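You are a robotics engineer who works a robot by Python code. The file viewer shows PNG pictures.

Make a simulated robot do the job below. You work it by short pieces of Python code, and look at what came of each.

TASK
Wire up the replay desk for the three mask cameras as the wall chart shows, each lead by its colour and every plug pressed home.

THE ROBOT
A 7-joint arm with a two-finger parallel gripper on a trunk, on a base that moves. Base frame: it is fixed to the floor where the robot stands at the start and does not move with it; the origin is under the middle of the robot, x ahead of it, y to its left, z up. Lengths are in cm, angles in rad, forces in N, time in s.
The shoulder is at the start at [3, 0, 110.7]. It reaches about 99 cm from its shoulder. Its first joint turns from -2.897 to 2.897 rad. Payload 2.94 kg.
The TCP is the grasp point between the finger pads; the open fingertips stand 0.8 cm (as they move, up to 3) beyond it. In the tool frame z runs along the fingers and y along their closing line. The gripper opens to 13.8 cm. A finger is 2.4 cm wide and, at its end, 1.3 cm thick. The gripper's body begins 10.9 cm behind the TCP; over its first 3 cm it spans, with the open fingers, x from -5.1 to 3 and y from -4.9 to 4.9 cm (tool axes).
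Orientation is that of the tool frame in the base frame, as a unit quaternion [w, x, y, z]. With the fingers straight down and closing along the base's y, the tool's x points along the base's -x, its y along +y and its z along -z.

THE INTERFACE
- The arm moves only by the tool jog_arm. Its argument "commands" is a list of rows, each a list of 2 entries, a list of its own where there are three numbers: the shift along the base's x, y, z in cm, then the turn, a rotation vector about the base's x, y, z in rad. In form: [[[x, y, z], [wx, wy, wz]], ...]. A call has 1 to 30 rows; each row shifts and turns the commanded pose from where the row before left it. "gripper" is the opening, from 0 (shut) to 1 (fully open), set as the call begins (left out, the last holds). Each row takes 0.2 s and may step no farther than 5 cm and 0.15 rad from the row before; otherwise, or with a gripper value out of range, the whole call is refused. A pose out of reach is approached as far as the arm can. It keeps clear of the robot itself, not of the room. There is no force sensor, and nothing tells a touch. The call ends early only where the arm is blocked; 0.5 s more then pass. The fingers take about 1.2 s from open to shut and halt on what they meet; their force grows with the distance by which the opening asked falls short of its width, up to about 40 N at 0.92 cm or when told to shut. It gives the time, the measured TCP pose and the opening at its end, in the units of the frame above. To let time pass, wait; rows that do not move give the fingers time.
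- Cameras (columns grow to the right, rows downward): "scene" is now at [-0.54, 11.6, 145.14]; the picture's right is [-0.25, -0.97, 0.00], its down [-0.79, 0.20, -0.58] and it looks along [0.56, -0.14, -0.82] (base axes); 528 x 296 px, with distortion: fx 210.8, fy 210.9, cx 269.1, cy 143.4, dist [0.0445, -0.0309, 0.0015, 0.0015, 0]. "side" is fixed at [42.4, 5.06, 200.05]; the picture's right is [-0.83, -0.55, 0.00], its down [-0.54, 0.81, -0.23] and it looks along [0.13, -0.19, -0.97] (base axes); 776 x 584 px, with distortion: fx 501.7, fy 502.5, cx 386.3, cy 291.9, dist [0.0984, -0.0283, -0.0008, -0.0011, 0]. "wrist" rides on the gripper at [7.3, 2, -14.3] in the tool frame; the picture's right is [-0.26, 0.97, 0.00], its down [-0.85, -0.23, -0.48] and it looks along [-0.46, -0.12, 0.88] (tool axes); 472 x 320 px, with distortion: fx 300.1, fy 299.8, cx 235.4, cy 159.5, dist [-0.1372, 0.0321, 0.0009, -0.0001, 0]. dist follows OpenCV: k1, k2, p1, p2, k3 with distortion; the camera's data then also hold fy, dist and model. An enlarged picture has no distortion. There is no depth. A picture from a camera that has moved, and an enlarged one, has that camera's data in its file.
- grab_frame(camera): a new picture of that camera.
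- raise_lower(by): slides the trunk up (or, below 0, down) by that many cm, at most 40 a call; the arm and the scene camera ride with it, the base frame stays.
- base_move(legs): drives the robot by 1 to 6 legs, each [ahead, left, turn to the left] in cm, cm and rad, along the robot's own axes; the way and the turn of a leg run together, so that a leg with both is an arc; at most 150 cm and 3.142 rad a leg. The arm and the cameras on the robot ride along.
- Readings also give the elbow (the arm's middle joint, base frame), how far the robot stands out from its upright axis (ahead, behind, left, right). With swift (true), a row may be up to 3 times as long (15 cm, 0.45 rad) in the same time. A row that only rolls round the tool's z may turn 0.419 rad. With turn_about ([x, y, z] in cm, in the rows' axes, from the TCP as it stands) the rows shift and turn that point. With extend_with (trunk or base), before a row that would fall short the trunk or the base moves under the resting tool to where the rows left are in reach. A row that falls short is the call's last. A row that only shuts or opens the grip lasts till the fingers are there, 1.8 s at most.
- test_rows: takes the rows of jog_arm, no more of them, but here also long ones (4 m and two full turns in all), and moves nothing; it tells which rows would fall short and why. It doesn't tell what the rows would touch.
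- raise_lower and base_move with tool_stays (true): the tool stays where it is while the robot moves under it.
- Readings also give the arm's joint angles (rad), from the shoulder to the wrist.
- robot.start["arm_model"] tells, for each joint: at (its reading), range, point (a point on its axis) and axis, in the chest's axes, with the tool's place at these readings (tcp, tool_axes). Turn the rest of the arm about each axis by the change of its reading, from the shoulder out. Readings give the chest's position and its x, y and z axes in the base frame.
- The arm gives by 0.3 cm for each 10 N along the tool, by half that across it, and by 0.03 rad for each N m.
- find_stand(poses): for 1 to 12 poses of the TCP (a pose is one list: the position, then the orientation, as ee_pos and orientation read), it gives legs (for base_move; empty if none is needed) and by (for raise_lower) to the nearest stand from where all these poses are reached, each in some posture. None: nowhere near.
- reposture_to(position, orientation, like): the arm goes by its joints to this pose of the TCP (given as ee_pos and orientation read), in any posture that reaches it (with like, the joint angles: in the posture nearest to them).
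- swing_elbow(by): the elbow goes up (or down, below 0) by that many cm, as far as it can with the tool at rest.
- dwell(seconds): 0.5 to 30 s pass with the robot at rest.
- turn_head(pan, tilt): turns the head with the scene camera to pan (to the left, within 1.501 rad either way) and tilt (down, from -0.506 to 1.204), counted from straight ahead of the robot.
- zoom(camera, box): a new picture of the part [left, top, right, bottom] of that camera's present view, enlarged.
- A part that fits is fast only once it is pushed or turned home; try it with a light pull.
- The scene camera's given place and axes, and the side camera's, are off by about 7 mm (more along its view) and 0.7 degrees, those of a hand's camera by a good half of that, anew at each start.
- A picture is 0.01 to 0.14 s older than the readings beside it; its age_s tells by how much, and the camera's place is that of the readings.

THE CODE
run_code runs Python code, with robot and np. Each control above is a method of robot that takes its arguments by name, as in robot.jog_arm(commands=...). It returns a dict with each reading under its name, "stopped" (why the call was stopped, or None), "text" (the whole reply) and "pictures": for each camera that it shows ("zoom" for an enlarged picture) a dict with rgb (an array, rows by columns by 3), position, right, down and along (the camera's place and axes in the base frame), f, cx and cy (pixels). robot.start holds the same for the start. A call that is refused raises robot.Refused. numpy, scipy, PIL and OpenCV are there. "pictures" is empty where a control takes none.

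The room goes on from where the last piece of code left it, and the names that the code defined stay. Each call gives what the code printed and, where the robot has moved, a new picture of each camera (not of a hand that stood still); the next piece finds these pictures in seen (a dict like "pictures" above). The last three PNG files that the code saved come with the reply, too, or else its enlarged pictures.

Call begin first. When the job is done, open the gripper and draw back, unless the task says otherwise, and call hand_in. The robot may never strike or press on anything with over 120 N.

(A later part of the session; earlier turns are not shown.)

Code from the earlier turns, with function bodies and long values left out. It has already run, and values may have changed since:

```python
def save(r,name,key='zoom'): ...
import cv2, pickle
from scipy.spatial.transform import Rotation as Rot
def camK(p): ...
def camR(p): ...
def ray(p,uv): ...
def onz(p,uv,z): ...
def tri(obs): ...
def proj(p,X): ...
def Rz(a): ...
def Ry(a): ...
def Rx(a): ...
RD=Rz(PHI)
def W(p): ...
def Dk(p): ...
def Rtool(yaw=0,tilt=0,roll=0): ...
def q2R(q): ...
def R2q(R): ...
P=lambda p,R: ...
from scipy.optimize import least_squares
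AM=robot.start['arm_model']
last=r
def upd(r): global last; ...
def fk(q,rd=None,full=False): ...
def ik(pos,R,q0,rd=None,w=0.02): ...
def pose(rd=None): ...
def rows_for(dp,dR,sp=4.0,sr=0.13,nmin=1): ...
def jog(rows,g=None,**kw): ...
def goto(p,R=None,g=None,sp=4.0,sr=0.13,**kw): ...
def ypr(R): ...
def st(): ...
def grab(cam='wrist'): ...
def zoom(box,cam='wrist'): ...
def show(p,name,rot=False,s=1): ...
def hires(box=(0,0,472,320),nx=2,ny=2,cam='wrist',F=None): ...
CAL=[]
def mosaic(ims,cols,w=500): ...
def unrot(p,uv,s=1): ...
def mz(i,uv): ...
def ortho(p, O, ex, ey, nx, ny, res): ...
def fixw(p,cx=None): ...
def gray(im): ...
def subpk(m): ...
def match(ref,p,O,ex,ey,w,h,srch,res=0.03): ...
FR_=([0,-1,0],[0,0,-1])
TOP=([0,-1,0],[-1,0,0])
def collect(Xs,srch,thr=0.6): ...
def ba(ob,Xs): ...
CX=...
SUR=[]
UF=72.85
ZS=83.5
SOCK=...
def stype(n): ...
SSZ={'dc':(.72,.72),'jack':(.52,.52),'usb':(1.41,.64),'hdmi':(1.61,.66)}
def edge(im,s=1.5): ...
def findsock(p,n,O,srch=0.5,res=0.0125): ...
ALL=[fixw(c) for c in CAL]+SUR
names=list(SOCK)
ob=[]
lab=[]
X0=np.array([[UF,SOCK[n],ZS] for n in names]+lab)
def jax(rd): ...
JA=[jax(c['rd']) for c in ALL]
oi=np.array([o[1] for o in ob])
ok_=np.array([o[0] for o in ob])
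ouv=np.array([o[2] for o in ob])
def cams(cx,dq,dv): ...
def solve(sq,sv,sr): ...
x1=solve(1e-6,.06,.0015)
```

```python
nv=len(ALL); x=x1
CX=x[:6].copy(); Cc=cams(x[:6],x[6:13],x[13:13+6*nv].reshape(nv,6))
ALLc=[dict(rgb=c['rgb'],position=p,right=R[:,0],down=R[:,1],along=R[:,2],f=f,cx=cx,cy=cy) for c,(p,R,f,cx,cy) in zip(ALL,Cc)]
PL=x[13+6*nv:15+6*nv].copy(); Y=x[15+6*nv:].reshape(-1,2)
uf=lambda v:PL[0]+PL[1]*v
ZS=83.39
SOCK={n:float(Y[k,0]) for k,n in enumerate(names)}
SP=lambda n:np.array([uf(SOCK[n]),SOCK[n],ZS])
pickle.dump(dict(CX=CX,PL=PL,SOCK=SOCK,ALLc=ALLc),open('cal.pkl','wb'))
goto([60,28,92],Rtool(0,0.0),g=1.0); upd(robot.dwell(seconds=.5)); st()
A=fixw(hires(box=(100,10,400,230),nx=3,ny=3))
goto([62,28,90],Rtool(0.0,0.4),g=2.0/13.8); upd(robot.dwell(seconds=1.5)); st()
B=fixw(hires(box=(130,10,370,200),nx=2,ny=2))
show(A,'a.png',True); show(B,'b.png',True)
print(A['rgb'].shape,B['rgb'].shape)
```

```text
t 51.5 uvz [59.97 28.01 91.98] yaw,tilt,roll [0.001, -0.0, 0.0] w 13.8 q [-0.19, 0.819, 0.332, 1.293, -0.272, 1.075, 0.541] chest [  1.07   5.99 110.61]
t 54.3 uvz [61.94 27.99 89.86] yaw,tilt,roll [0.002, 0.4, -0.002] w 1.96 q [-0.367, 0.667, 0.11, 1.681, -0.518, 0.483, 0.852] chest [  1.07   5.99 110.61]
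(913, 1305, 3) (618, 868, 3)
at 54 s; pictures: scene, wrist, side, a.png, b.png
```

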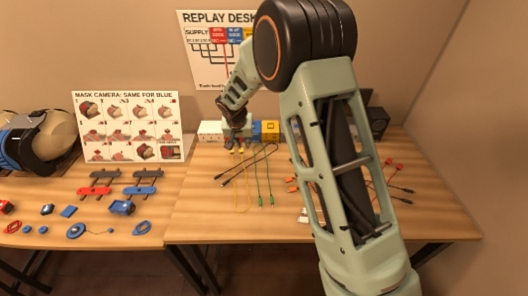

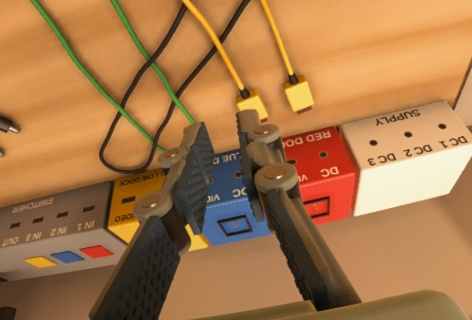

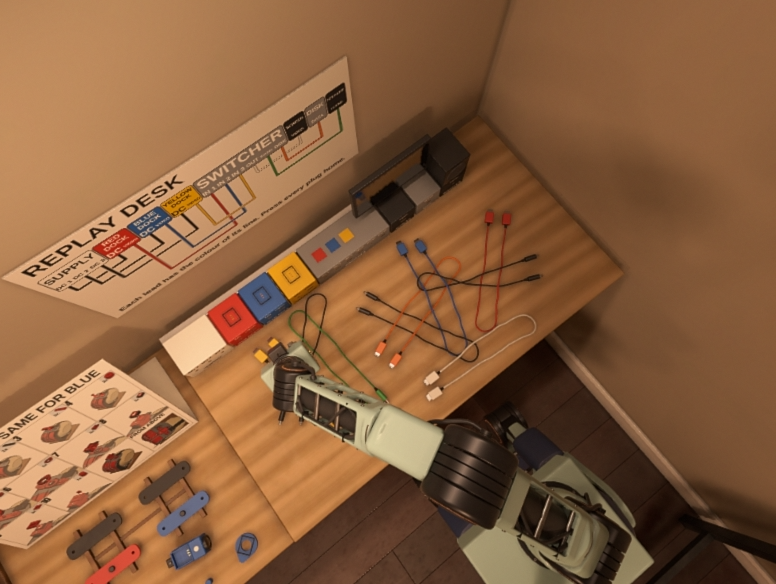

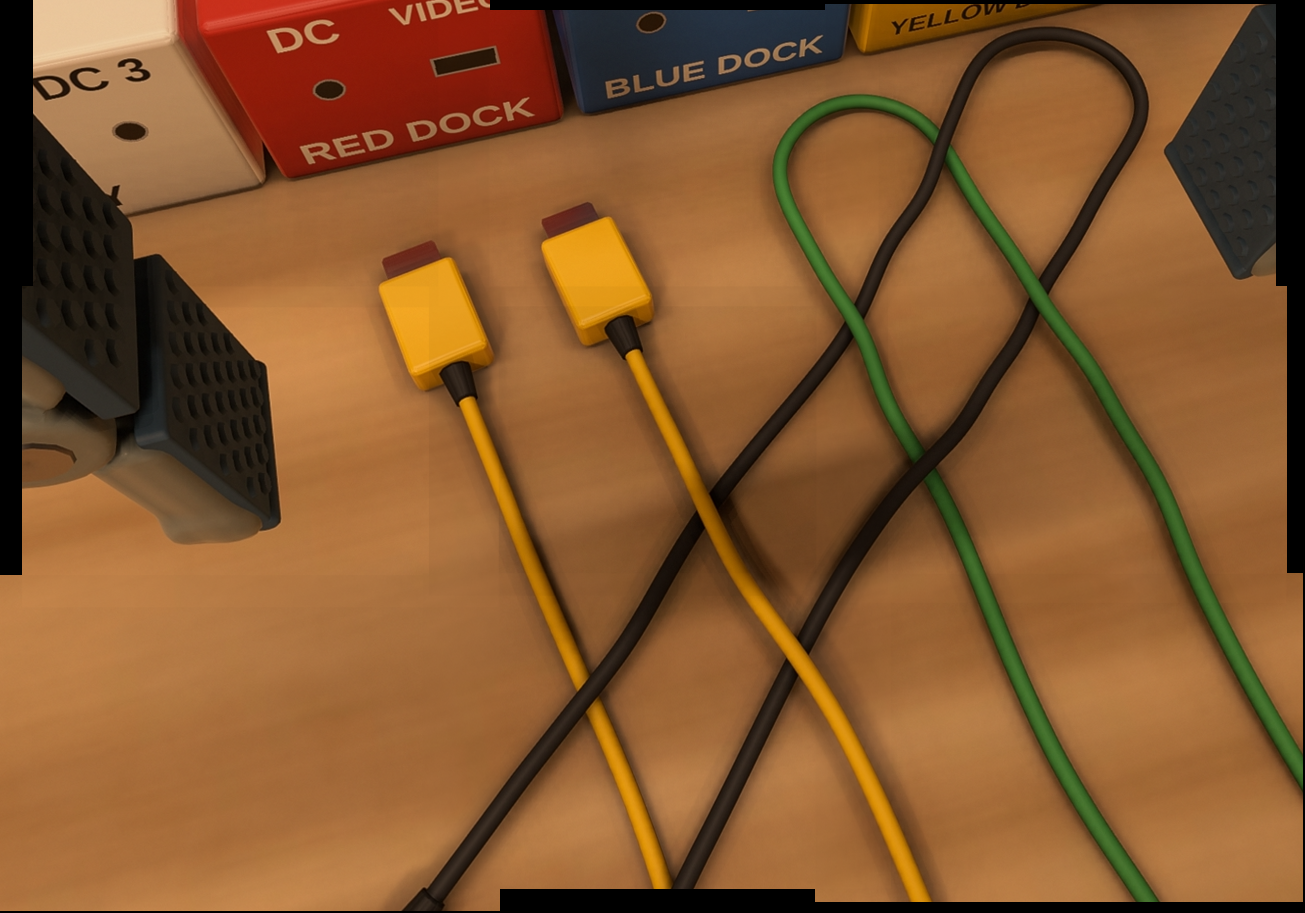

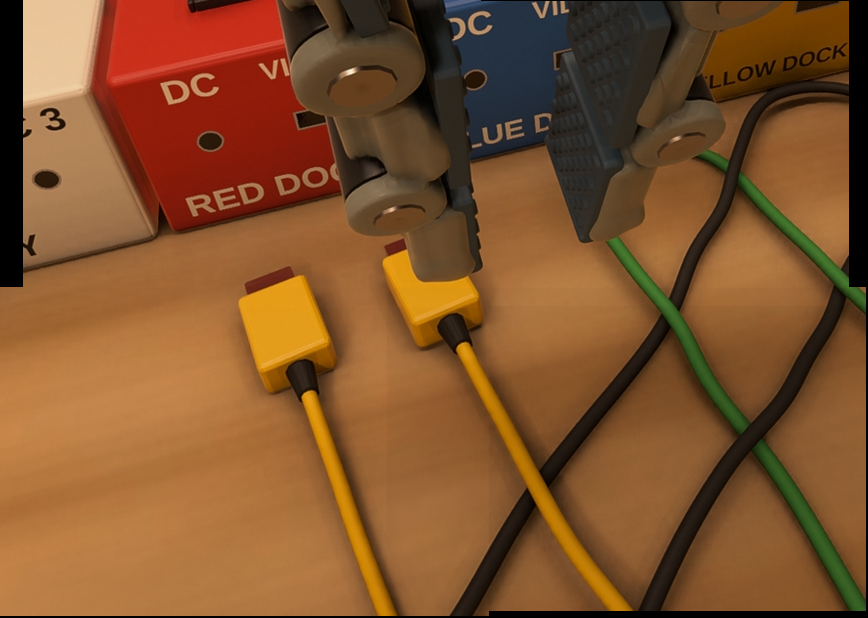

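```python
ZT=80.2
OV=[]
for p in [[52,28,103],[52,3,103],[50,-20,103]]:
    goto(p,Rtool(0,-0.35),g=1.0); upd(robot.dwell(seconds=.5)); st()
    OV.append(fixw(hires(box=(0,0,472,300),nx=4,ny=3)))
def topview(p,c,w,h,res,z=None,grid=5):
    z=ZT+0.4 if z is None else z
    nx,ny=int(w/res),int(h/res); im=ortho(p,[c[0],c[1],z],*TOP,nx,ny,res).copy()
    if grid:
        for v in np.arange(np.ceil((c[1]-w/2)/grid)*grid,c[1]+w/2,grid):
            x=int(round((c[1]-v)/res+(nx-1)/2)); cv2.line(im,(x,0),(x,8),(255,255,255),1); cv2.putText(im,'%g'%v,(x-8,20),0,.4,(255,255,255),1)
            for u in np.arange(np.ceil((c[0]-h/2)/grid)*grid,c[0]+h/2,grid):
                y=int(round((c[0]-u)/res+(ny-1)/2)); cv2.circle(im,(x,y),1,(0,255,255),-1)
        for u in np.arange(np.ceil((c[0]-h/2)/grid)*grid,c[0]+h/2,grid):
            y=int(round((c[0]-u)/res+(ny-1)/2)); cv2.line(im,(0,y),(8,y),(255,255,255),1); cv2.putText(im,'%g'%u,(10,y+4),0,.4,(255,255,255),1)
    return im
show(topview(OV[0],[55,27],44,42,.045),'a.png'); show(topview(OV[1],[53,-3],44,42,.045),'b.png'); show(topview(OV[2],[51,-21],44,42,.045),'c.png')
```

```text
t 56.5 uvz [ 51.93  28.24 102.94] yaw,tilt,roll [0.001, -0.349, 0.004] w 13.81 q [-0.161, 0.777, 0.415, 1.107, -0.12, 1.616, 0.513] chest [  1.06   5.98 110.63]
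t 58.9 uvz [ 51.92   2.49 103.08] yaw,tilt,roll [0.002, -0.348, 0.0] w 13.81 q [0.264, 0.634, 0.339, 1.33, -0.185, 1.56, 0.073] chest [  0.96   5.88 110.69]
t 61.0 uvz [ 49.89 -19.67 102.76] yaw,tilt,roll [-0.004, -0.346, -0.003] w 13.81 q [0.545, 0.735, 0.218, 1.141, -0.269, 1.609, -0.326] chest [  0.95   5.87 110.69]
at 61 s; pictures: scene, wrist, side, a.png, b.png, c.png
```

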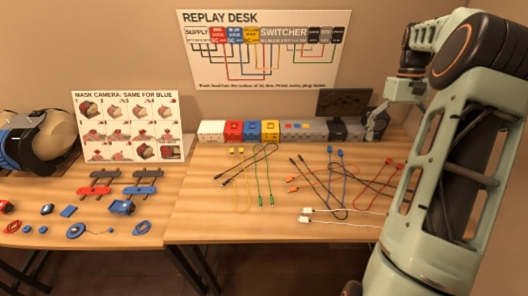

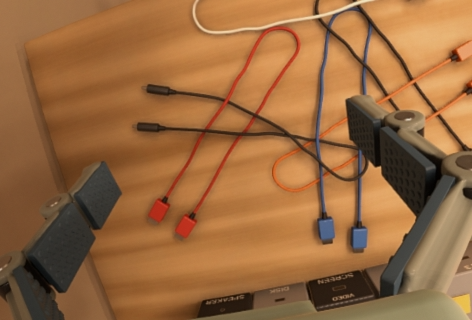

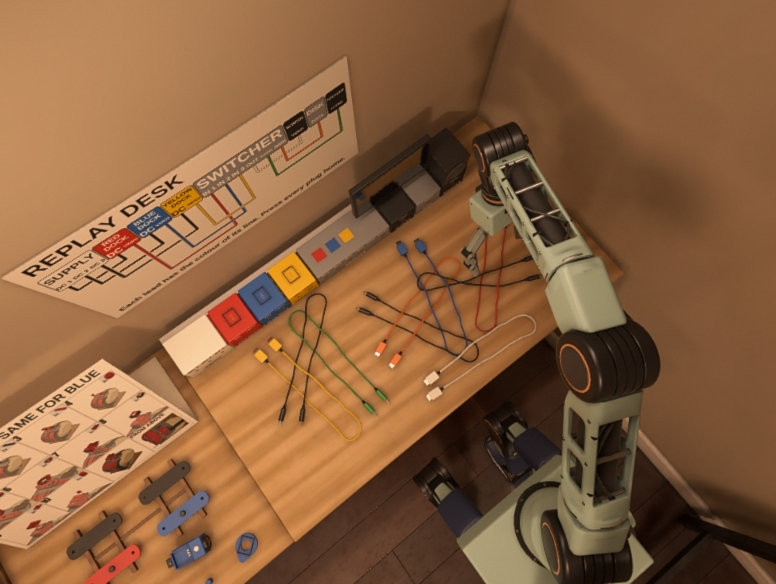

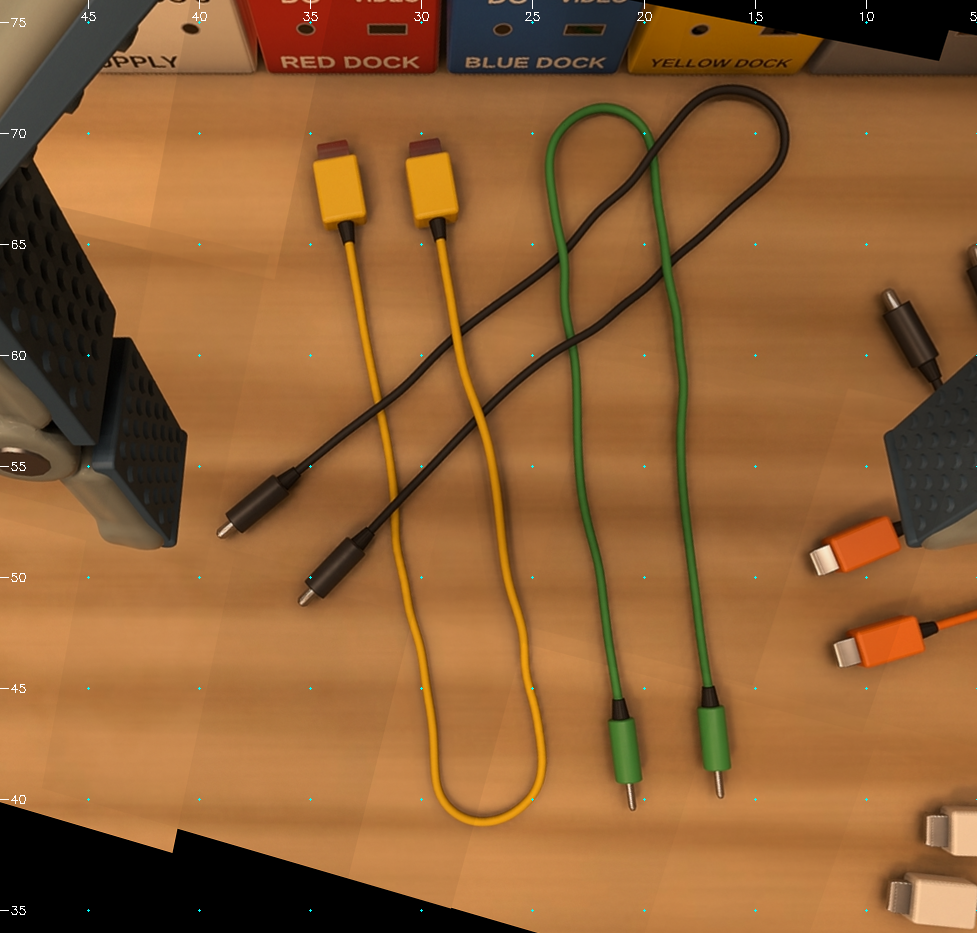

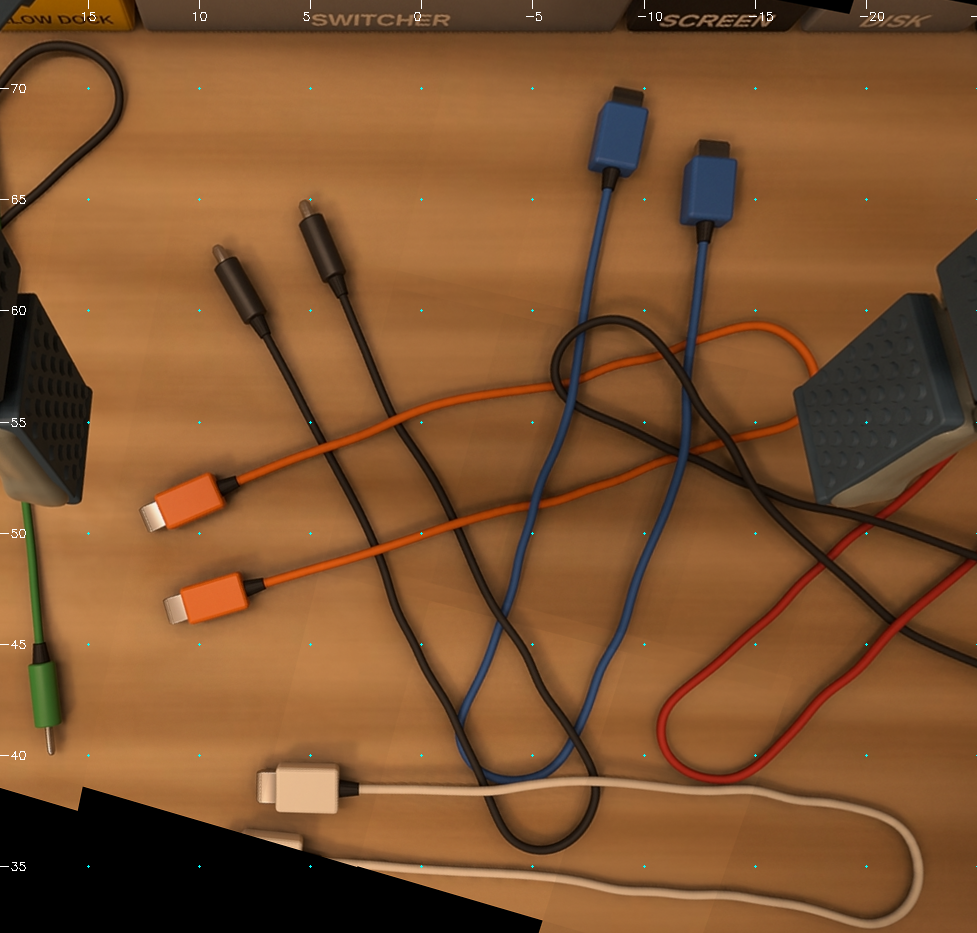

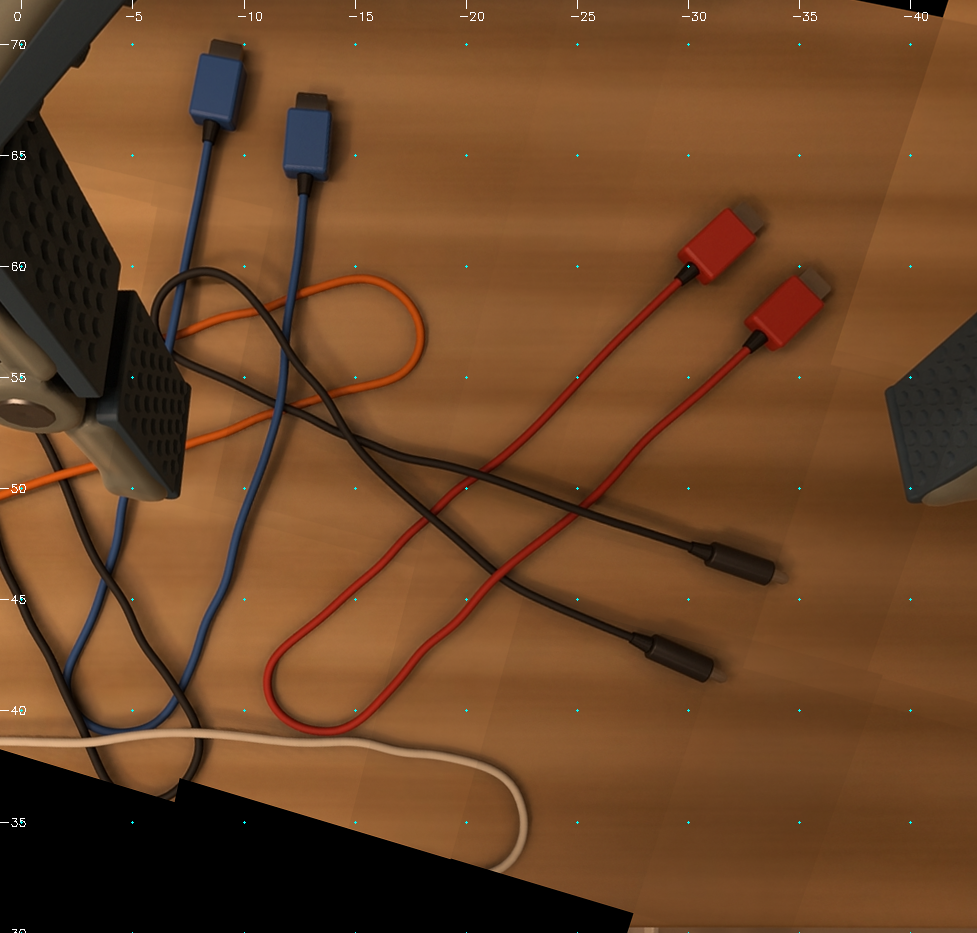

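```python
ts=[];Rs=[]
for c in CAL+SUR+[A,B]+OV:
    raw=c.get('raw',c);p1,R1=pose(c['rd']);ts.append(R1.T@(raw['position']-p1));Rs.append(R1.T@camR(raw))
TN=np.mean(ts,0);RN=Rot.from_matrix(Rs).mean().as_matrix();print(TN,np.std(ts,0));print(RN)
TC=TN+RN@CX[:3];RC=RN@Rot.from_rotvec(CX[3:]).as_matrix();print(TC)
def toolcam(p):
    o=dict(p);o.update(position=TC,right=RC[:,0],down=RC[:,1],along=RC[:,2]);return o
def hit(p,uv,ax,val):
    o,v=ray(p,uv);return o+v*(val-o[ax])/v[ax]
Bt=toolcam(B)
print('R rear tip',hit(Bt,unrot(B,(585,241)),0,1.2),hit(Bt,unrot(B,(585,241)),1,-.98))
print('R front tip',hit(Bt,unrot(B,(546,145)),0,-1.2),hit(Bt,unrot(B,(546,145)),1,-.98))
print('L rear tip inner',hit(Bt,unrot(B,(480,268)),0,1.2),'outer',hit(Bt,unrot(B,(413,277)),0,1.2),'R outer',hit(Bt,unrot(B,(644,226)),0,1.2))
print('knuckle L',hit(Bt,unrot(B,(345,205)),0,1.2),'R',hit(Bt,unrot(B,(724,120)),0,1.2))
goto([55,10,98],Rtool(0,0.3),g=0); upd(robot.dwell(seconds=1.5)); st()
F0=fixw(hires(box=(170,80,300,230),nx=2,ny=2)); show(F0,'a.png',True)
goto([55,10,98],Rtool(0,0.3),g=3.0/13.8); upd(robot.dwell(seconds=1.5)); st()
F3=fixw(hires(box=(150,80,310,230),nx=2,ny=2)); show(F3,'b.png',True)
```

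```text
[  7.16   1.86 -14.28] [0.09 0.09 0.07]
[[-0.26 -0.85 -0.46]
 [ 0.97 -0.23 -0.12]
 [-0.   -0.48  0.88]]
[  7.18   2.46 -14.24]
R rear tip [ 1.2  -1.17  2.61] [ 1.51 -0.98  1.75]
R front tip [-1.2  -1.14  2.98] [-0.84 -0.98  2.23]
L rear tip inner [1.2  0.96 2.58] outer [1.2  2.25 2.12] R outer [ 1.2  -2.39  2.64]
knuckle L [ 1.2   3.01 -1.62] R [ 1.2  -3.14 -1.28]
t 64.6 uvz [55.    9.98 98.08] yaw,tilt,roll [-0.005, 0.295, 0.0] w 0.0 q [0.188, 0.33, 0.344, 1.951, -0.255, 0.599, 0.305] chest [  0.96   5.89 110.72]
t 66.9 uvz [55.09  9.95 97.98] yaw,tilt,roll [-0.005, 0.295, 0.0] w 2.98 q [0.188, 0.332, 0.344, 1.953, -0.257, 0.595, 0.307] chest [  0.96   5.89 110.72]
at 67 s; pictures: scene, wrist, side, a.png, b.png
```

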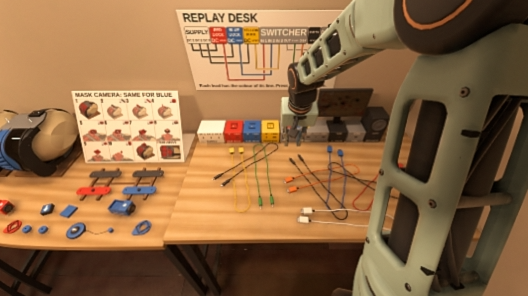

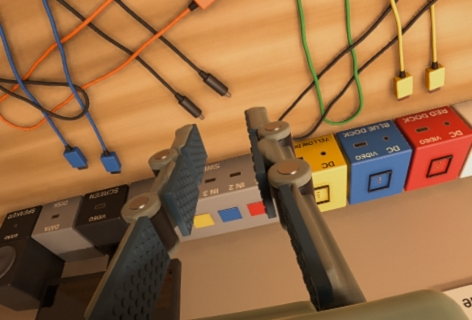

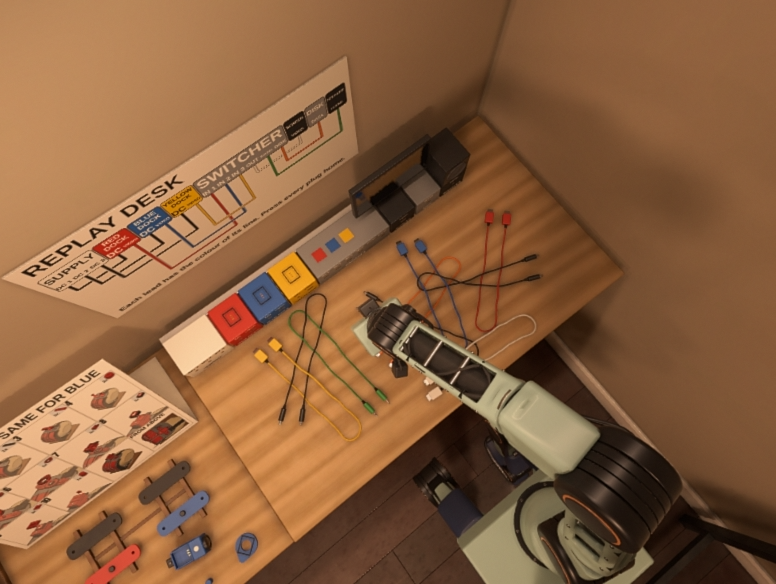

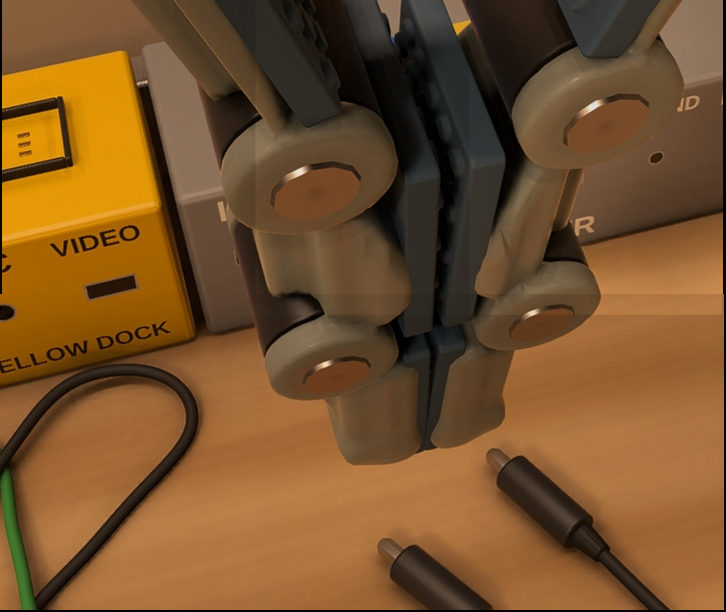

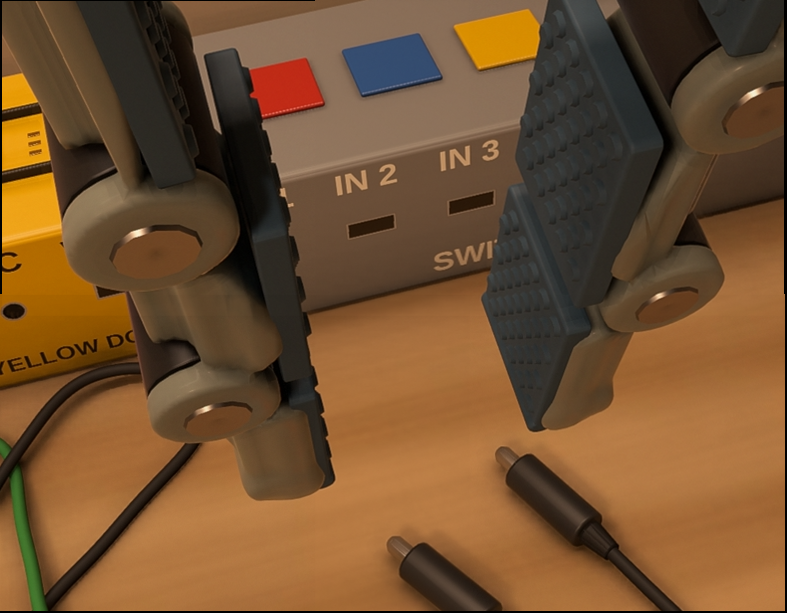

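```python
TILT=0.25
def est(p=None):
    """best pose estimate (desk frame) from the readings + a wrist picture's own pose"""
    pe,Re=pose(); pf,Rf=fk(last['joint angles'])
    if p is None: return Dk(pe),Re
    raw=p.get('raw',p); Rc=camR(raw); U,_,Vt=np.linalg.svd(Rc); Rt=U@Vt@RN.T
    return Dk(raw['position']-Rt@TN),Rt
def mv(d,rv=(0,0,0),g=None,n=1,sp=4.0):
    return jog(rows_for(W(d),RD@np.array(rv,float),sp=sp,nmin=n),g)
goto([48,41,88],Rtool(0,TILT),g=1.5/13.8); goto([48,41,84.0],Rtool(0,TILT)); upd(robot.dwell(seconds=.5)); st()
for k in range(9):
    mv([0,0,-0.12]); p=grab(); 
    print(k,np.round(Dk(pose()[0]),3),np.round(est(p)[0],3),np.round(Dk(fk(last['joint angles'])[0]-np.array(last['chest position'])),3).tolist(),np.round(ypr(pose()[1]),3).tolist(),last['width'],last['stopped'])
    if k==0: z0=Dk(fk(last['joint angles'])[0]-np.array(last['chest position']))[2]
    elif Dk(fk(last['joint angles'])[0]-np.array(last['chest position']))[2]-(z0-0.12*k)>0.17: break
```

```text
t 70.4 uvz [47.59 41.01 83.91] yaw,tilt,roll [-0.001, 0.247, 0.004] w 1.49 q [-0.614, 0.733, 0.202, 1.744, -0.579, 0.562, 1.22] chest [  0.89   5.83 110.76]
0 [47.59 41.01 83.92] [47.68 40.97 83.92] [46.67, 35.018, -26.826] [-0.001, 0.247, 0.004] 1.49 None
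1 [47.82 41.02 83.63] [47.87 41.07 83.58] [46.849, 35.136, -26.933] [-0.001, 0.247, 0.004] 1.49 None
2 [47.7  41.19 83.64] [47.82 41.1  83.56] [46.756, 35.184, -27.121] [-0.001, 0.247, 0.004] 1.49 None
3 [47.8  41.2  83.57] [47.86 41.12 83.6 ] [46.802, 35.235, -27.178] [-0.001, 0.247, 0.004] 1.49 None
4 [47.71 41.05 83.48] [47.74 41.05 83.49] [46.897, 35.166, -27.223] [-0.001, 0.247, 0.004] 1.49 None
5 [47.71 41.05 83.49] [47.73 41.05 83.5 ] [46.899, 35.167, -27.223] [-0.001, 0.247, 0.004] 1.49 None
at 73 s; pictures: scene, wrist, side
```

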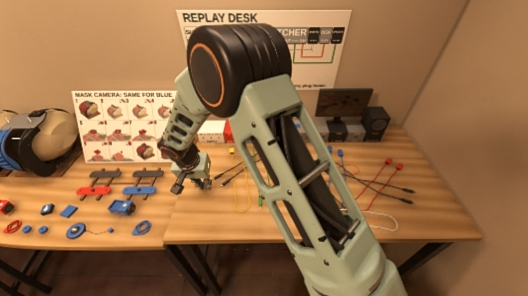

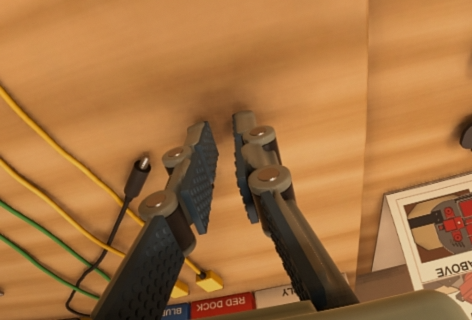

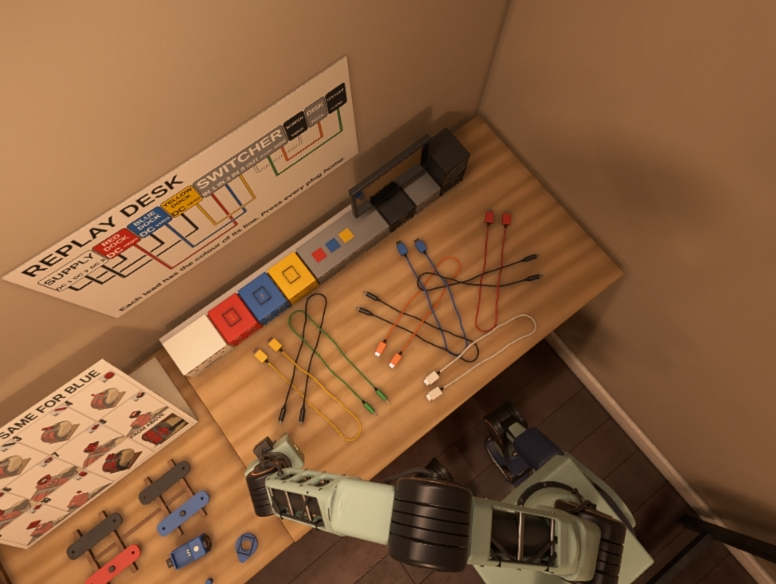

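```python
def shift(a,b):
    ga,gb=[gray(x['rgb']) for x in (a,b)]
    T=ga[40:-40,40:-40]; i,j,sc=subpk(cv2.matchTemplate(gb,T,cv2.TM_CCOEFF_NORMED)); return round(i-40,2),round(j-40,2),round(float(sc),2)
bx=[95,140,155,195]
z0=zoom(bx)
for k,dz in enumerate([-0.1,-0.1,0.1,0.1,0.1,0.1,0.1,0.1]):
    mv([0,0,dz]); z=zoom(bx)
    print(dz,Dk(pose()[0]),est(z)[0],np.round(ypr(pose()[1]),3).tolist(),shift(z0,z),z['f'])
    if k==1: show(zoom([180,80,290,170]),'a.png',True,2)
```

```text
-0.1 [47.77 41.04 83.39] [47.66 41.23 83.24] [-0.001, 0.247, 0.004] (np.float64(-1.74), np.float64(7.14), 0.99) 1685.0
-0.1 [47.74 41.17 83.21] [47.68 41.29 83.17] [-0.001, 0.247, 0.004] (np.float64(-10.92), np.float64(18.15), 0.98) 1685.0
0.1 [47.73 41.19 83.17] [47.75 41.19 83.23] [-0.001, 0.247, 0.004] (np.float64(-10.23), np.float64(9.65), 0.99) 1685.0
0.1 [47.74 41.18 83.16] [47.75 41.19 83.22] [-0.001, 0.247, 0.004] (np.float64(-9.16), np.float64(10.45), 0.99) 1685.0
0.1 [47.75 41.33 83.47] [47.7  41.26 83.58] [-0.001, 0.247, 0.004] (np.float64(-13.41), np.float64(-1.32), 0.98) 1685.0
0.1 [47.88 41.19 83.68] [47.84 41.1  83.53] [0.0, 0.245, 0.004] (np.float64(-5.76), np.float64(-10.27), 0.98) 1685.0
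0.1 [47.77 41.21 83.81] [47.74 41.05 83.78] [0.0, 0.245, 0.004] (np.float64(3.88), np.float64(-18.6), 0.98) 1685.0
0.1 [47.77 41.08 83.8 ] [47.68 41.15 83.85] [0.0, 0.245, 0.004] (np.float64(5.34), np.float64(-24.51), 0.96) 1685.0
at 77 s; pictures: scene, wrist, side, a.png
```

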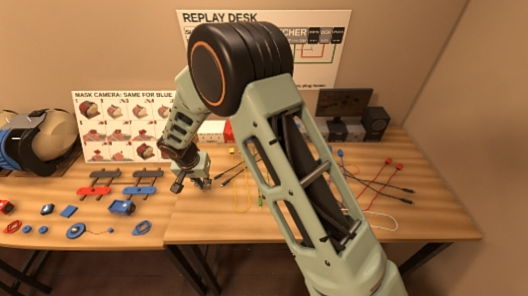

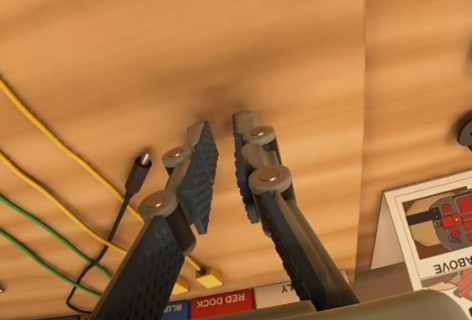

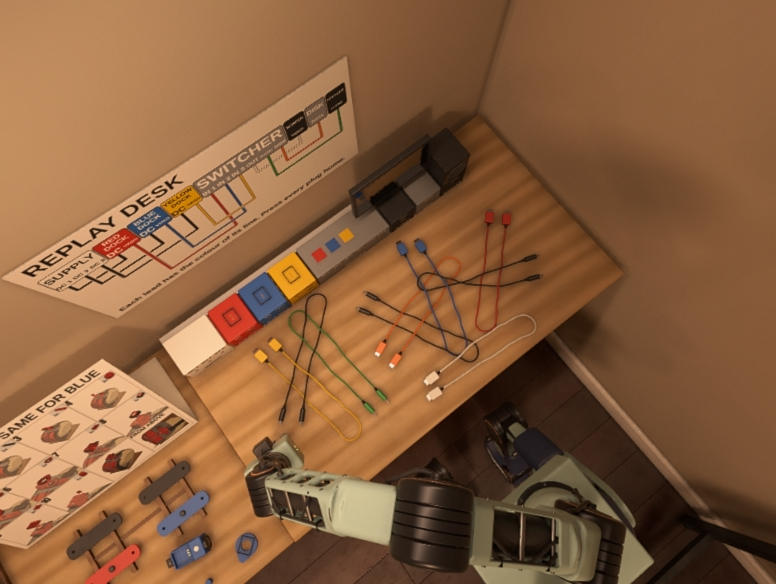

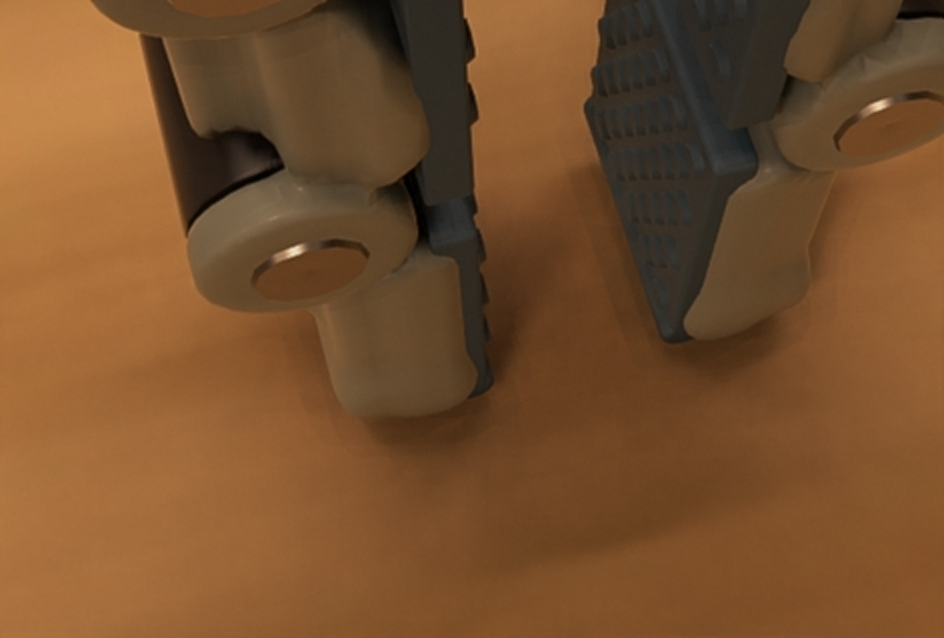

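```python
mv([0,0,-0.5]); z=zoom(bx); print(Dk(pose()[0]),est(z)[0],shift(z0,z))
cz=0;hist=[]
for k in range(5):
    mv([0,0,-0.12]); z=zoom(bx); cz-=.12
    zz=(Dk(pose()[0])[2]+est(z)[0][2])/2; hist.append(zz)
    print(cz,Dk(pose()[0]),est(z)[0],np.round(ypr(pose()[1]),3).tolist(),shift(z0,z),last['width'],last['stopped'])
    if zz-(83.3+cz)>0.2: break
show(zoom([180,80,290,170]),'a.png',True,2)
mv([0,0,3])
```

```text
[47.72 41.15 83.29] [47.6  41.16 83.17] (np.float64(0.58), np.float64(13.33), 0.98)
-0.12 [47.69 41.25 83.25] [47.58 41.05 83.23] [-0.001, 0.247, 0.004] (np.float64(-3.54), np.float64(19.93), 0.98) 1.49 None
-0.24 [47.71 41.21 83.06] [47.62 41.16 83.11] [-0.001, 0.247, 0.004] (np.float64(-4.15), np.float64(27.49), 0.97) 1.49 None
-0.36 [47.71 41.26 83.05] [47.84 41.25 83.16] [-0.004, 0.248, 0.003] (np.float64(-8.4), np.float64(27.87), 0.97) 1.49 None
-0.48 [47.61 41.2  83.18] [47.84 41.27 83.15] [0.0, 0.248, 0.002] (np.float64(-10.51), np.float64(28.45), 0.96) 1.49 None
at 80 s; pictures: scene, wrist, side, a.png
```

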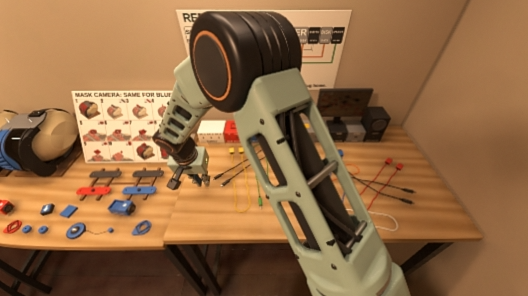

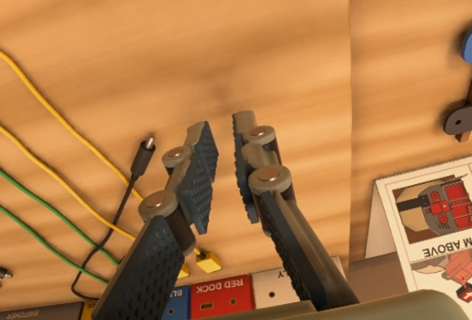

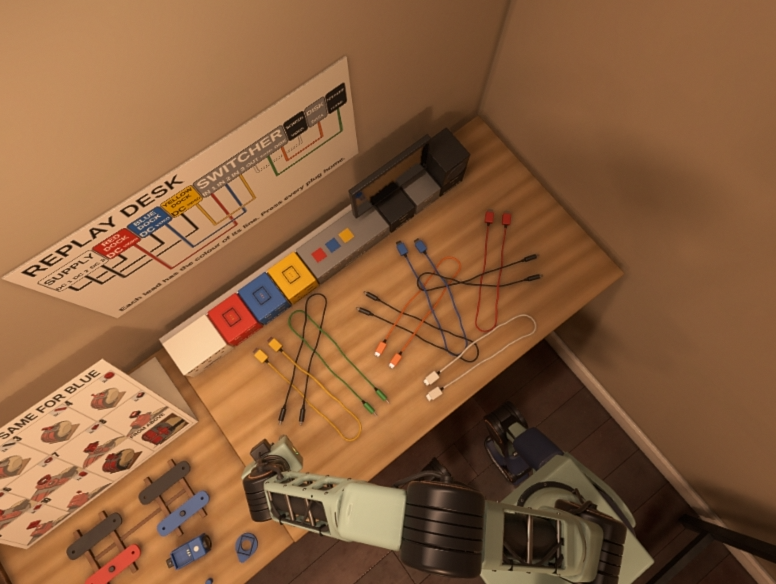

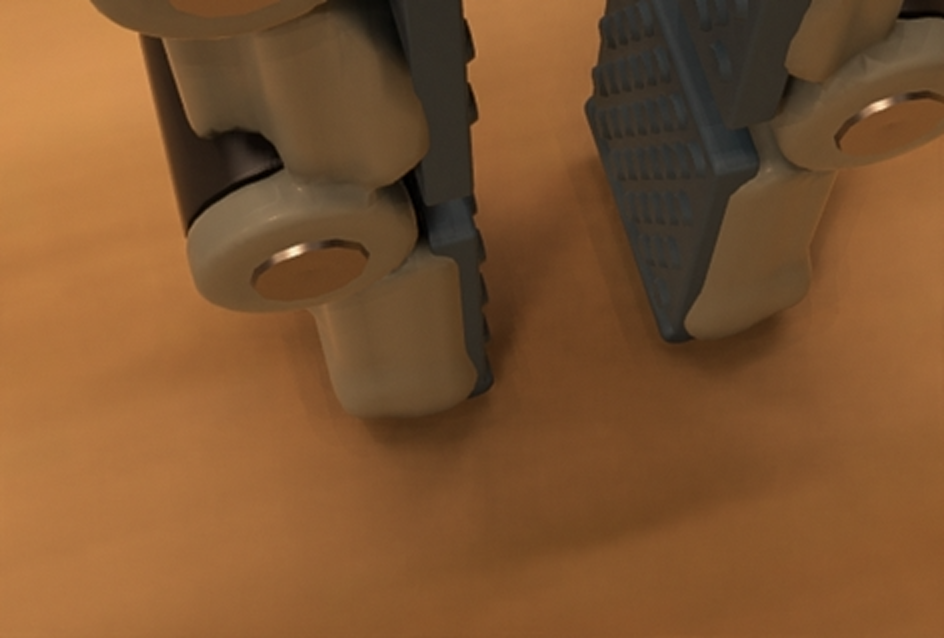

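```python
ZTOUCH=83.11
RES=0.02
REF=[]
for k in range(18,len(X0)):
    O=np.array([uf(X0[k][1]),X0[k][1],X0[k][2]])
    vs=[o[1] for o in ob if o[0]==k and o[3]>0.9]
    if not vs: continue
    def q_(i):
        c=ALLc[i];d=Dk(c['position'])-O;return c['f']*abs(d[0])/np.linalg.norm(d)**2
    i=max(vs,key=q_)
    REF.append((O,gray(ortho(ALLc[i],O,*FR_,171,101,RES))[20:-20,20:-20]))
print(len(REF),[(round(o[1],1),round(o[2]-ZS)) for o,_ in REF])
def loc(p,srch=0.4,verbose=False,skip=()):
    """refine the pose of a (fixw) wrist picture against the device fronts"""
    h,w=p['rgb'].shape[:2];Xs=[];U=[];s=int(srch/RES);nm=[]
    def inside(O):
        uv=proj(p,W(O))[0];return 10<uv[0]<w-10 and 10<uv[1]<h-10 and np.linalg.norm(W(O)-p['position'])<36
    for O,T in REF:
        if not inside(O): continue
        I=gray(ortho(p,O,*FR_,T.shape[1]+2*s,T.shape[0]+2*s,RES))
        i,j,sc=subpk(cv2.matchTemplate(I,T,cv2.TM_CCOEFF_NORMED))
        if sc>0.8: Xs.append(O);U.append(proj(p,W(O+np.array([0,-(i-s)*RES,-(j-s)*RES])))[0]);nm.append('L')
    for n in names:
        if n in skip or not inside(SP(n)): continue
        X,uv,sc=findsock(p,n,SP(n),srch=srch)
        if sc>0.66: Xs.append(SP(n));U.append(uv);nm.append(n)
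    o=dict(p);o['n']=len(Xs)
    if len(Xs)<2: o['rms']=None;return o
    Xs=np.array(Xs)@RD.T;U=np.array(U);R=camR(p);sg=0.008*p['f']/22
    def cam(x): return p['position']+x[:3],Rot.from_rotvec(x[3:]).as_matrix()@R
    def f(x):
        c,R2=cam(x);Xc=(Xs-c)@R2;e=(Xc[:,:2]/Xc[:,2:]*p['f']+[p['cx'],p['cy']]-U)/sg
        e=np.sign(e)*np.sqrt(2*np.log1p(e*e/4)*2)
        return np.r_[e.ravel(),x[:3]/.08,x[3:]/.0015]
    c0=np.median([ (lambda o_,v:(X-(o_+v*((X-o_)@v))))(*ray(p,uv)) for X,uv in zip(Xs,U)],0)
    sl=least_squares(f,np.r_[c0,0,0,0],x_scale=[1,1,1,.02,.02,.02]);c,R2=cam(sl.x)
    o.update(position=c,right=R2[:,0],down=R2[:,1],along=R2[:,2],rms=float(np.median(abs(sl.fun[:-6]))*.008),dx=Dk(sl.x[:3]))
    if verbose: print(nm,o['dx'],sl.x[3:]*1000,o['rms'])
    return o
def toolof(p):
    """tool pose in the desk frame from a (corrected) wrist picture"""
    Rt=camR(p)@RC.T; return Dk(p['position']-Rt@TC),RD.T@Rt
def wz(box): return fixw(zoom(box))
BX=[120,85,340,234]
goto([60,20,92],Rtool(0,TILT),g=2/13.8); goto([67,3.5,86.5],Rtool(0,TILT)); st()
prev=None
np.set_printoptions(precision=3)
for d in [[0,0,0],[0,0,0],[0,.05,0],[0,.05,0],[0,0,.05],[0,0,.05],[.2,0,0],[.2,0,0],[0,0,-.1],[0,-.1,0],[0,0,0]]:
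    mv(d); p=loc(wz(BX)); t,R=toolof(p); tip=t+R@[-2.6,0,3.2]
    print(d,'step',None if prev is None else tip-prev,'n',p['n'],round(p['rms'],4),'ee-loc',Dk(pose()[0])-t,last['time']); prev=tip
show(p,'a.png',True,2)
```

```text
30 [(np.float64(46.7), 2), (np.float64(46.7), -2), (np.float64(43.3), -2), (np.float64(39.9), 2), (np.float64(39.9), -2), (np.float64(35.0), 2), (np.float64(35.0), -2), (np.float64(31.6), 2), (np.float64(31.6), -2), (np.float64(26.8), 2), (np.float64(26.8), -2), (np.float64(23.4), 2), (np.float64(23.4), -2), (np.float64(18.5), 2), (np.float64(18.5), -2), (np.float64(15.0), 2), (np.float64(15.0), -2), (np.float64(10.4), 2), (np.float64(6.9), 2), (np.float64(3.5), -2), (np.float64(0.0), 2), (np.float64(0.0), -2), (np.float64(-3.4), 2), (np.float64(-6.8), 2), (np.float64(-13.1), 2), (np.float64(-13.1), -2), (np.float64(-21.1), 2), (np.float64(-21.1), -2), (np.float64(-29.0), 2), (np.float64(-29.0), -2)]
t 83.2 uvz [67.42  3.49 86.39] yaw,tilt,roll [0.005, 0.247, 0.002] w 2.02 q [0.278, 0.838, 0.37, 1.489, -0.431, 0.641, 0.248] chest [  0.99   5.96 110.76]
Traceback (most recent call last):
  File "code24", line 51, in <module>
    print(d,'step',None if prev is None else tip-prev,'n',p['n'],round(p['rms'],4),'ee-loc',Dk(pose()[0])-t,last['time']); prev=tip
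                                                                 ~~~~~^^^^^^^^^^^^
TypeError: type NoneType doesn't define __round__ method
at 84 s; pictures: scene, wrist, side, 341_zoom.png
```

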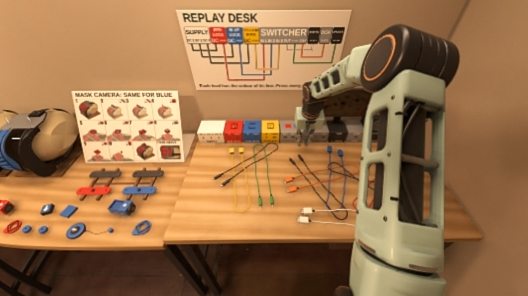

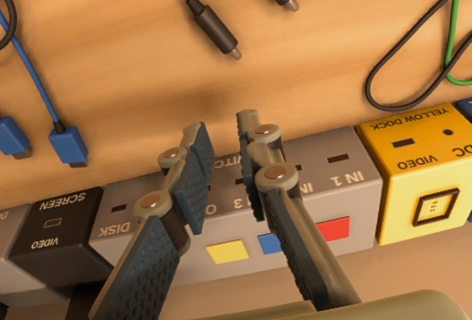

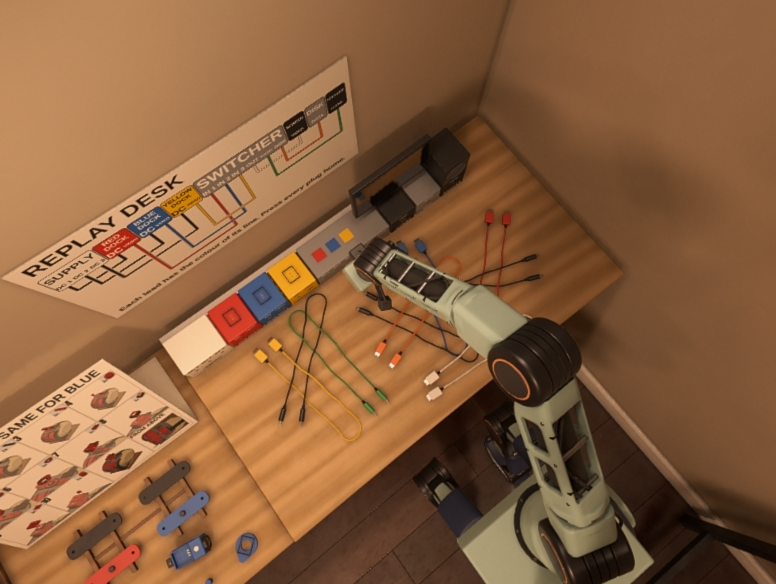

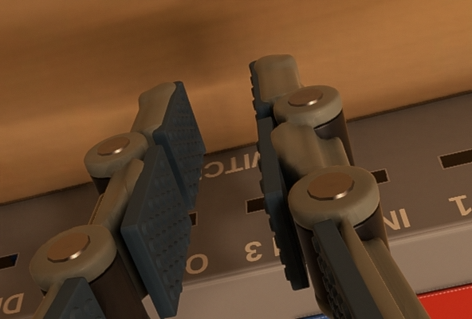

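```python
c0=CAL[0]
polys=[[(-300,-100),(1700,-100),(1700,60),(600,110),(310,120),(310,180),(220,320),(330,435),(415,515),(415,650),(315,655),(160,610),(-300,560)],[(1150,0),(1150,90),(1050,255),(975,375),(1035,475),(1120,450),(1250,350),(1700,100),(1700,0)]]
PN=[np.array([((unrot(c0,p)[0]-c0['cx'])/c0['f'],(unrot(c0,p)[1]-c0['cy'])/c0['f']) for p in P_]) for P_ in polys]
NV,NZ=int(86/RES),int(6/RES); VC=9.0
num=np.zeros((NZ,NV),np.float32);den=np.zeros_like(num)+1e-6
ex=np.array([-PL[1],-1,0])
for c in ALLc:
    m=(c['rgb'].sum(2)>0).astype(np.uint8)*255
    for P_ in PN: cv2.fillPoly(m,[np.int32(P_*c['f']+[c['cx'],c['cy']])],0)
    m=cv2.erode(m,np.ones((7,7),np.uint8))
    cm=dict(c,rgb=m)
    M=ortho(cm,[uf(VC),VC,ZS],ex,[0,0,-1],NV,NZ,RES)>250
    M=cv2.erode(M.astype(np.uint8),np.ones((21,21),np.uint8)).astype(np.float32); M=cv2.GaussianBlur(M,(0,0),3)
    G=gray(ortho(c,[uf(VC),VC,ZS],ex,[0,0,-1],NV,NZ,RES))
    vv=VC-(np.arange(NV)-(NV-1)/2)*RES; cp=Dk(c['position']); du=uf(0)-cp[0]; d2=du**2+(vv-cp[1])**2+(cp[2]-ZS)**2
    w=(c['f']*du/d2/30)**6
    num+=G*M*w;den+=M*w
FACE=num/den
REF=[]
for dz in (2.0,-2.3):
    for v in np.arange(-33,49.5,1.0):
        i=int(round((VC-v)/RES+(NV-1)/2-.5));j=int(round(-dz/RES+(NZ-1)/2-.5))
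        T=FACE[j-28:j+29,i-35:i+36]
        gx,gy=cv2.Sobel(T,cv2.CV_32F,1,0),cv2.Sobel(T,cv2.CV_32F,0,1)
        ev=np.linalg.eigvalsh([[ (gx*gx).mean(),(gx*gy).mean()],[(gx*gy).mean(),(gy*gy).mean()]])
        v_=VC-(i-(NV-1)/2)*RES;z_=ZS-(j-(NZ-1)/2)*RES
        if ev[0]>0.015: REF.append((np.array([uf(v_),v_,z_]),T.copy()))
print(len(REF))
im=np.clip(128+FACE*200,0,255).astype(np.uint8); show(cv2.resize(np.vstack([im[:,:NV//2],im[:,NV//2:]]),None,fx=.6,fy=.6,interpolation=cv2.INTER_AREA),'b.png')
def stitch(boxes,cam='wrist',F=None):
    T=[zoom(b,cam) for b in boxes]
    F=F or np.median([t['f'] for t in T])
    x0=min(-t['cx']/t['f'] for t in T);x1=max((t['rgb'].shape[1]-1-t['cx'])/t['f'] for t in T)
    y0=min(-t['cy']/t['f'] for t in T);y1=max((t['rgb'].shape[0]-1-t['cy'])/t['f'] for t in T)
    Wd,H=int((x1-x0)*F),int((y1-y0)*F);cx,cy=-x0*F,-y0*F
    acc=np.zeros((H,Wd,3),np.float32);wt=np.zeros((H,Wd),np.float32)
    for t in T:
        s=F/t['f'];M=np.array([[s,0,cx-s*t['cx']],[0,s,cy-s*t['cy']]])
        h,w=t['rgb'].shape[:2];m=np.zeros((h,w),np.uint8);m[2:-2,2:-2]=1;m=np.minimum(cv2.distanceTransform(m,cv2.DIST_L2,3)/30,1)
        m=cv2.warpAffine(m,M,(Wd,H));acc+=cv2.warpAffine(t['rgb'].astype(np.float32),M,(Wd,H),flags=cv2.INTER_CUBIC)*m[...,None];wt+=m
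    o={k:T[0][k] for k in('position','right','down','along')}
    o.update(f=F,cx=cx,cy=cy,rgb=np.clip(acc/np.maximum(wt,1e-4)[...,None],0,255).astype(np.uint8))
    return fixw(o) if cam=='wrist' else o
WB=[[285,70,470,195],[150,90,310,198],[5,130,190,255]]
prev=None
for d in [[0,0,0],[0,0,0],[0,.05,0],[0,.05,0],[0,0,.05],[0,0,.05],[.2,0,0],[.2,0,0],[0,0,-.1],[0,-.1,0],[0,0,0]]:
    mv(d); p=loc(stitch(WB)); t,R=toolof(p); tip=t+R@[-2.6,0,3.2]
    print(d,'step',None if prev is None else tip-prev,'n',p['n'],p['rms'],'ee-loc',Dk(pose()[0])-t,last['time']); prev=tip
show(p,'a.png',True)
```

```text
113
[0, 0, 0] step None n 34 0.002786780424076686 ee-loc [0.005 0.031 0.063] 83.8
[0, 0, 0] step [-0.002  0.005  0.006] n 34 0.0031344437559359213 ee-loc [0.004 0.035 0.057] 84.1
[0, 0.05, 0] step [-0.     0.003  0.001] n 34 0.0029484993403244932 ee-loc [0.004 0.032 0.056] 84.4
[0, 0.05, 0] step [ 0.001  0.113 -0.004] n 34 0.0023978865391859924 ee-loc [-0.083 -0.046  0.01 ] 84.8
[0, 0, 0.05] step [-0.006 -0.008  0.111] n 34 0.00248569012580993 ee-loc [0.011 0.138 0.019] 85.3
[0, 0, 0.05] step [-0.102  0.018 -0.004] n 34 0.0022181421032537226 ee-loc [-0.066  0.061 -0.056] 85.8
[0.2, 0, 0] step [ 0.227  0.066 -0.002] n 36 0.0021325160930494224 ee-loc [-0.047 -0.019 -0.055] 86.3
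[0.2, 0, 0] step [ 0.195 -0.003 -0.012] n 35 0.002293868374597113 ee-loc [-0.039 -0.084 -0.033] 86.8
[0, 0, -0.1] step [-0.005  0.019 -0.107] n 36 0.002357308361795802 ee-loc [ 0.013  0.04  -0.076] 87.2
[0, -0.1, 0] step [-0.002 -0.102 -0.001] n 36 0.0025424004834372553 ee-loc [ 0.044 -0.039 -0.036] 87.6
[0, 0, 0] step [ 0.002  0.007 -0.002] n 36 0.002703427503971184 ee-loc [ 0.039 -0.035 -0.044] 87.9
at 88 s; pictures: scene, wrist, side, b.png, a.png
```

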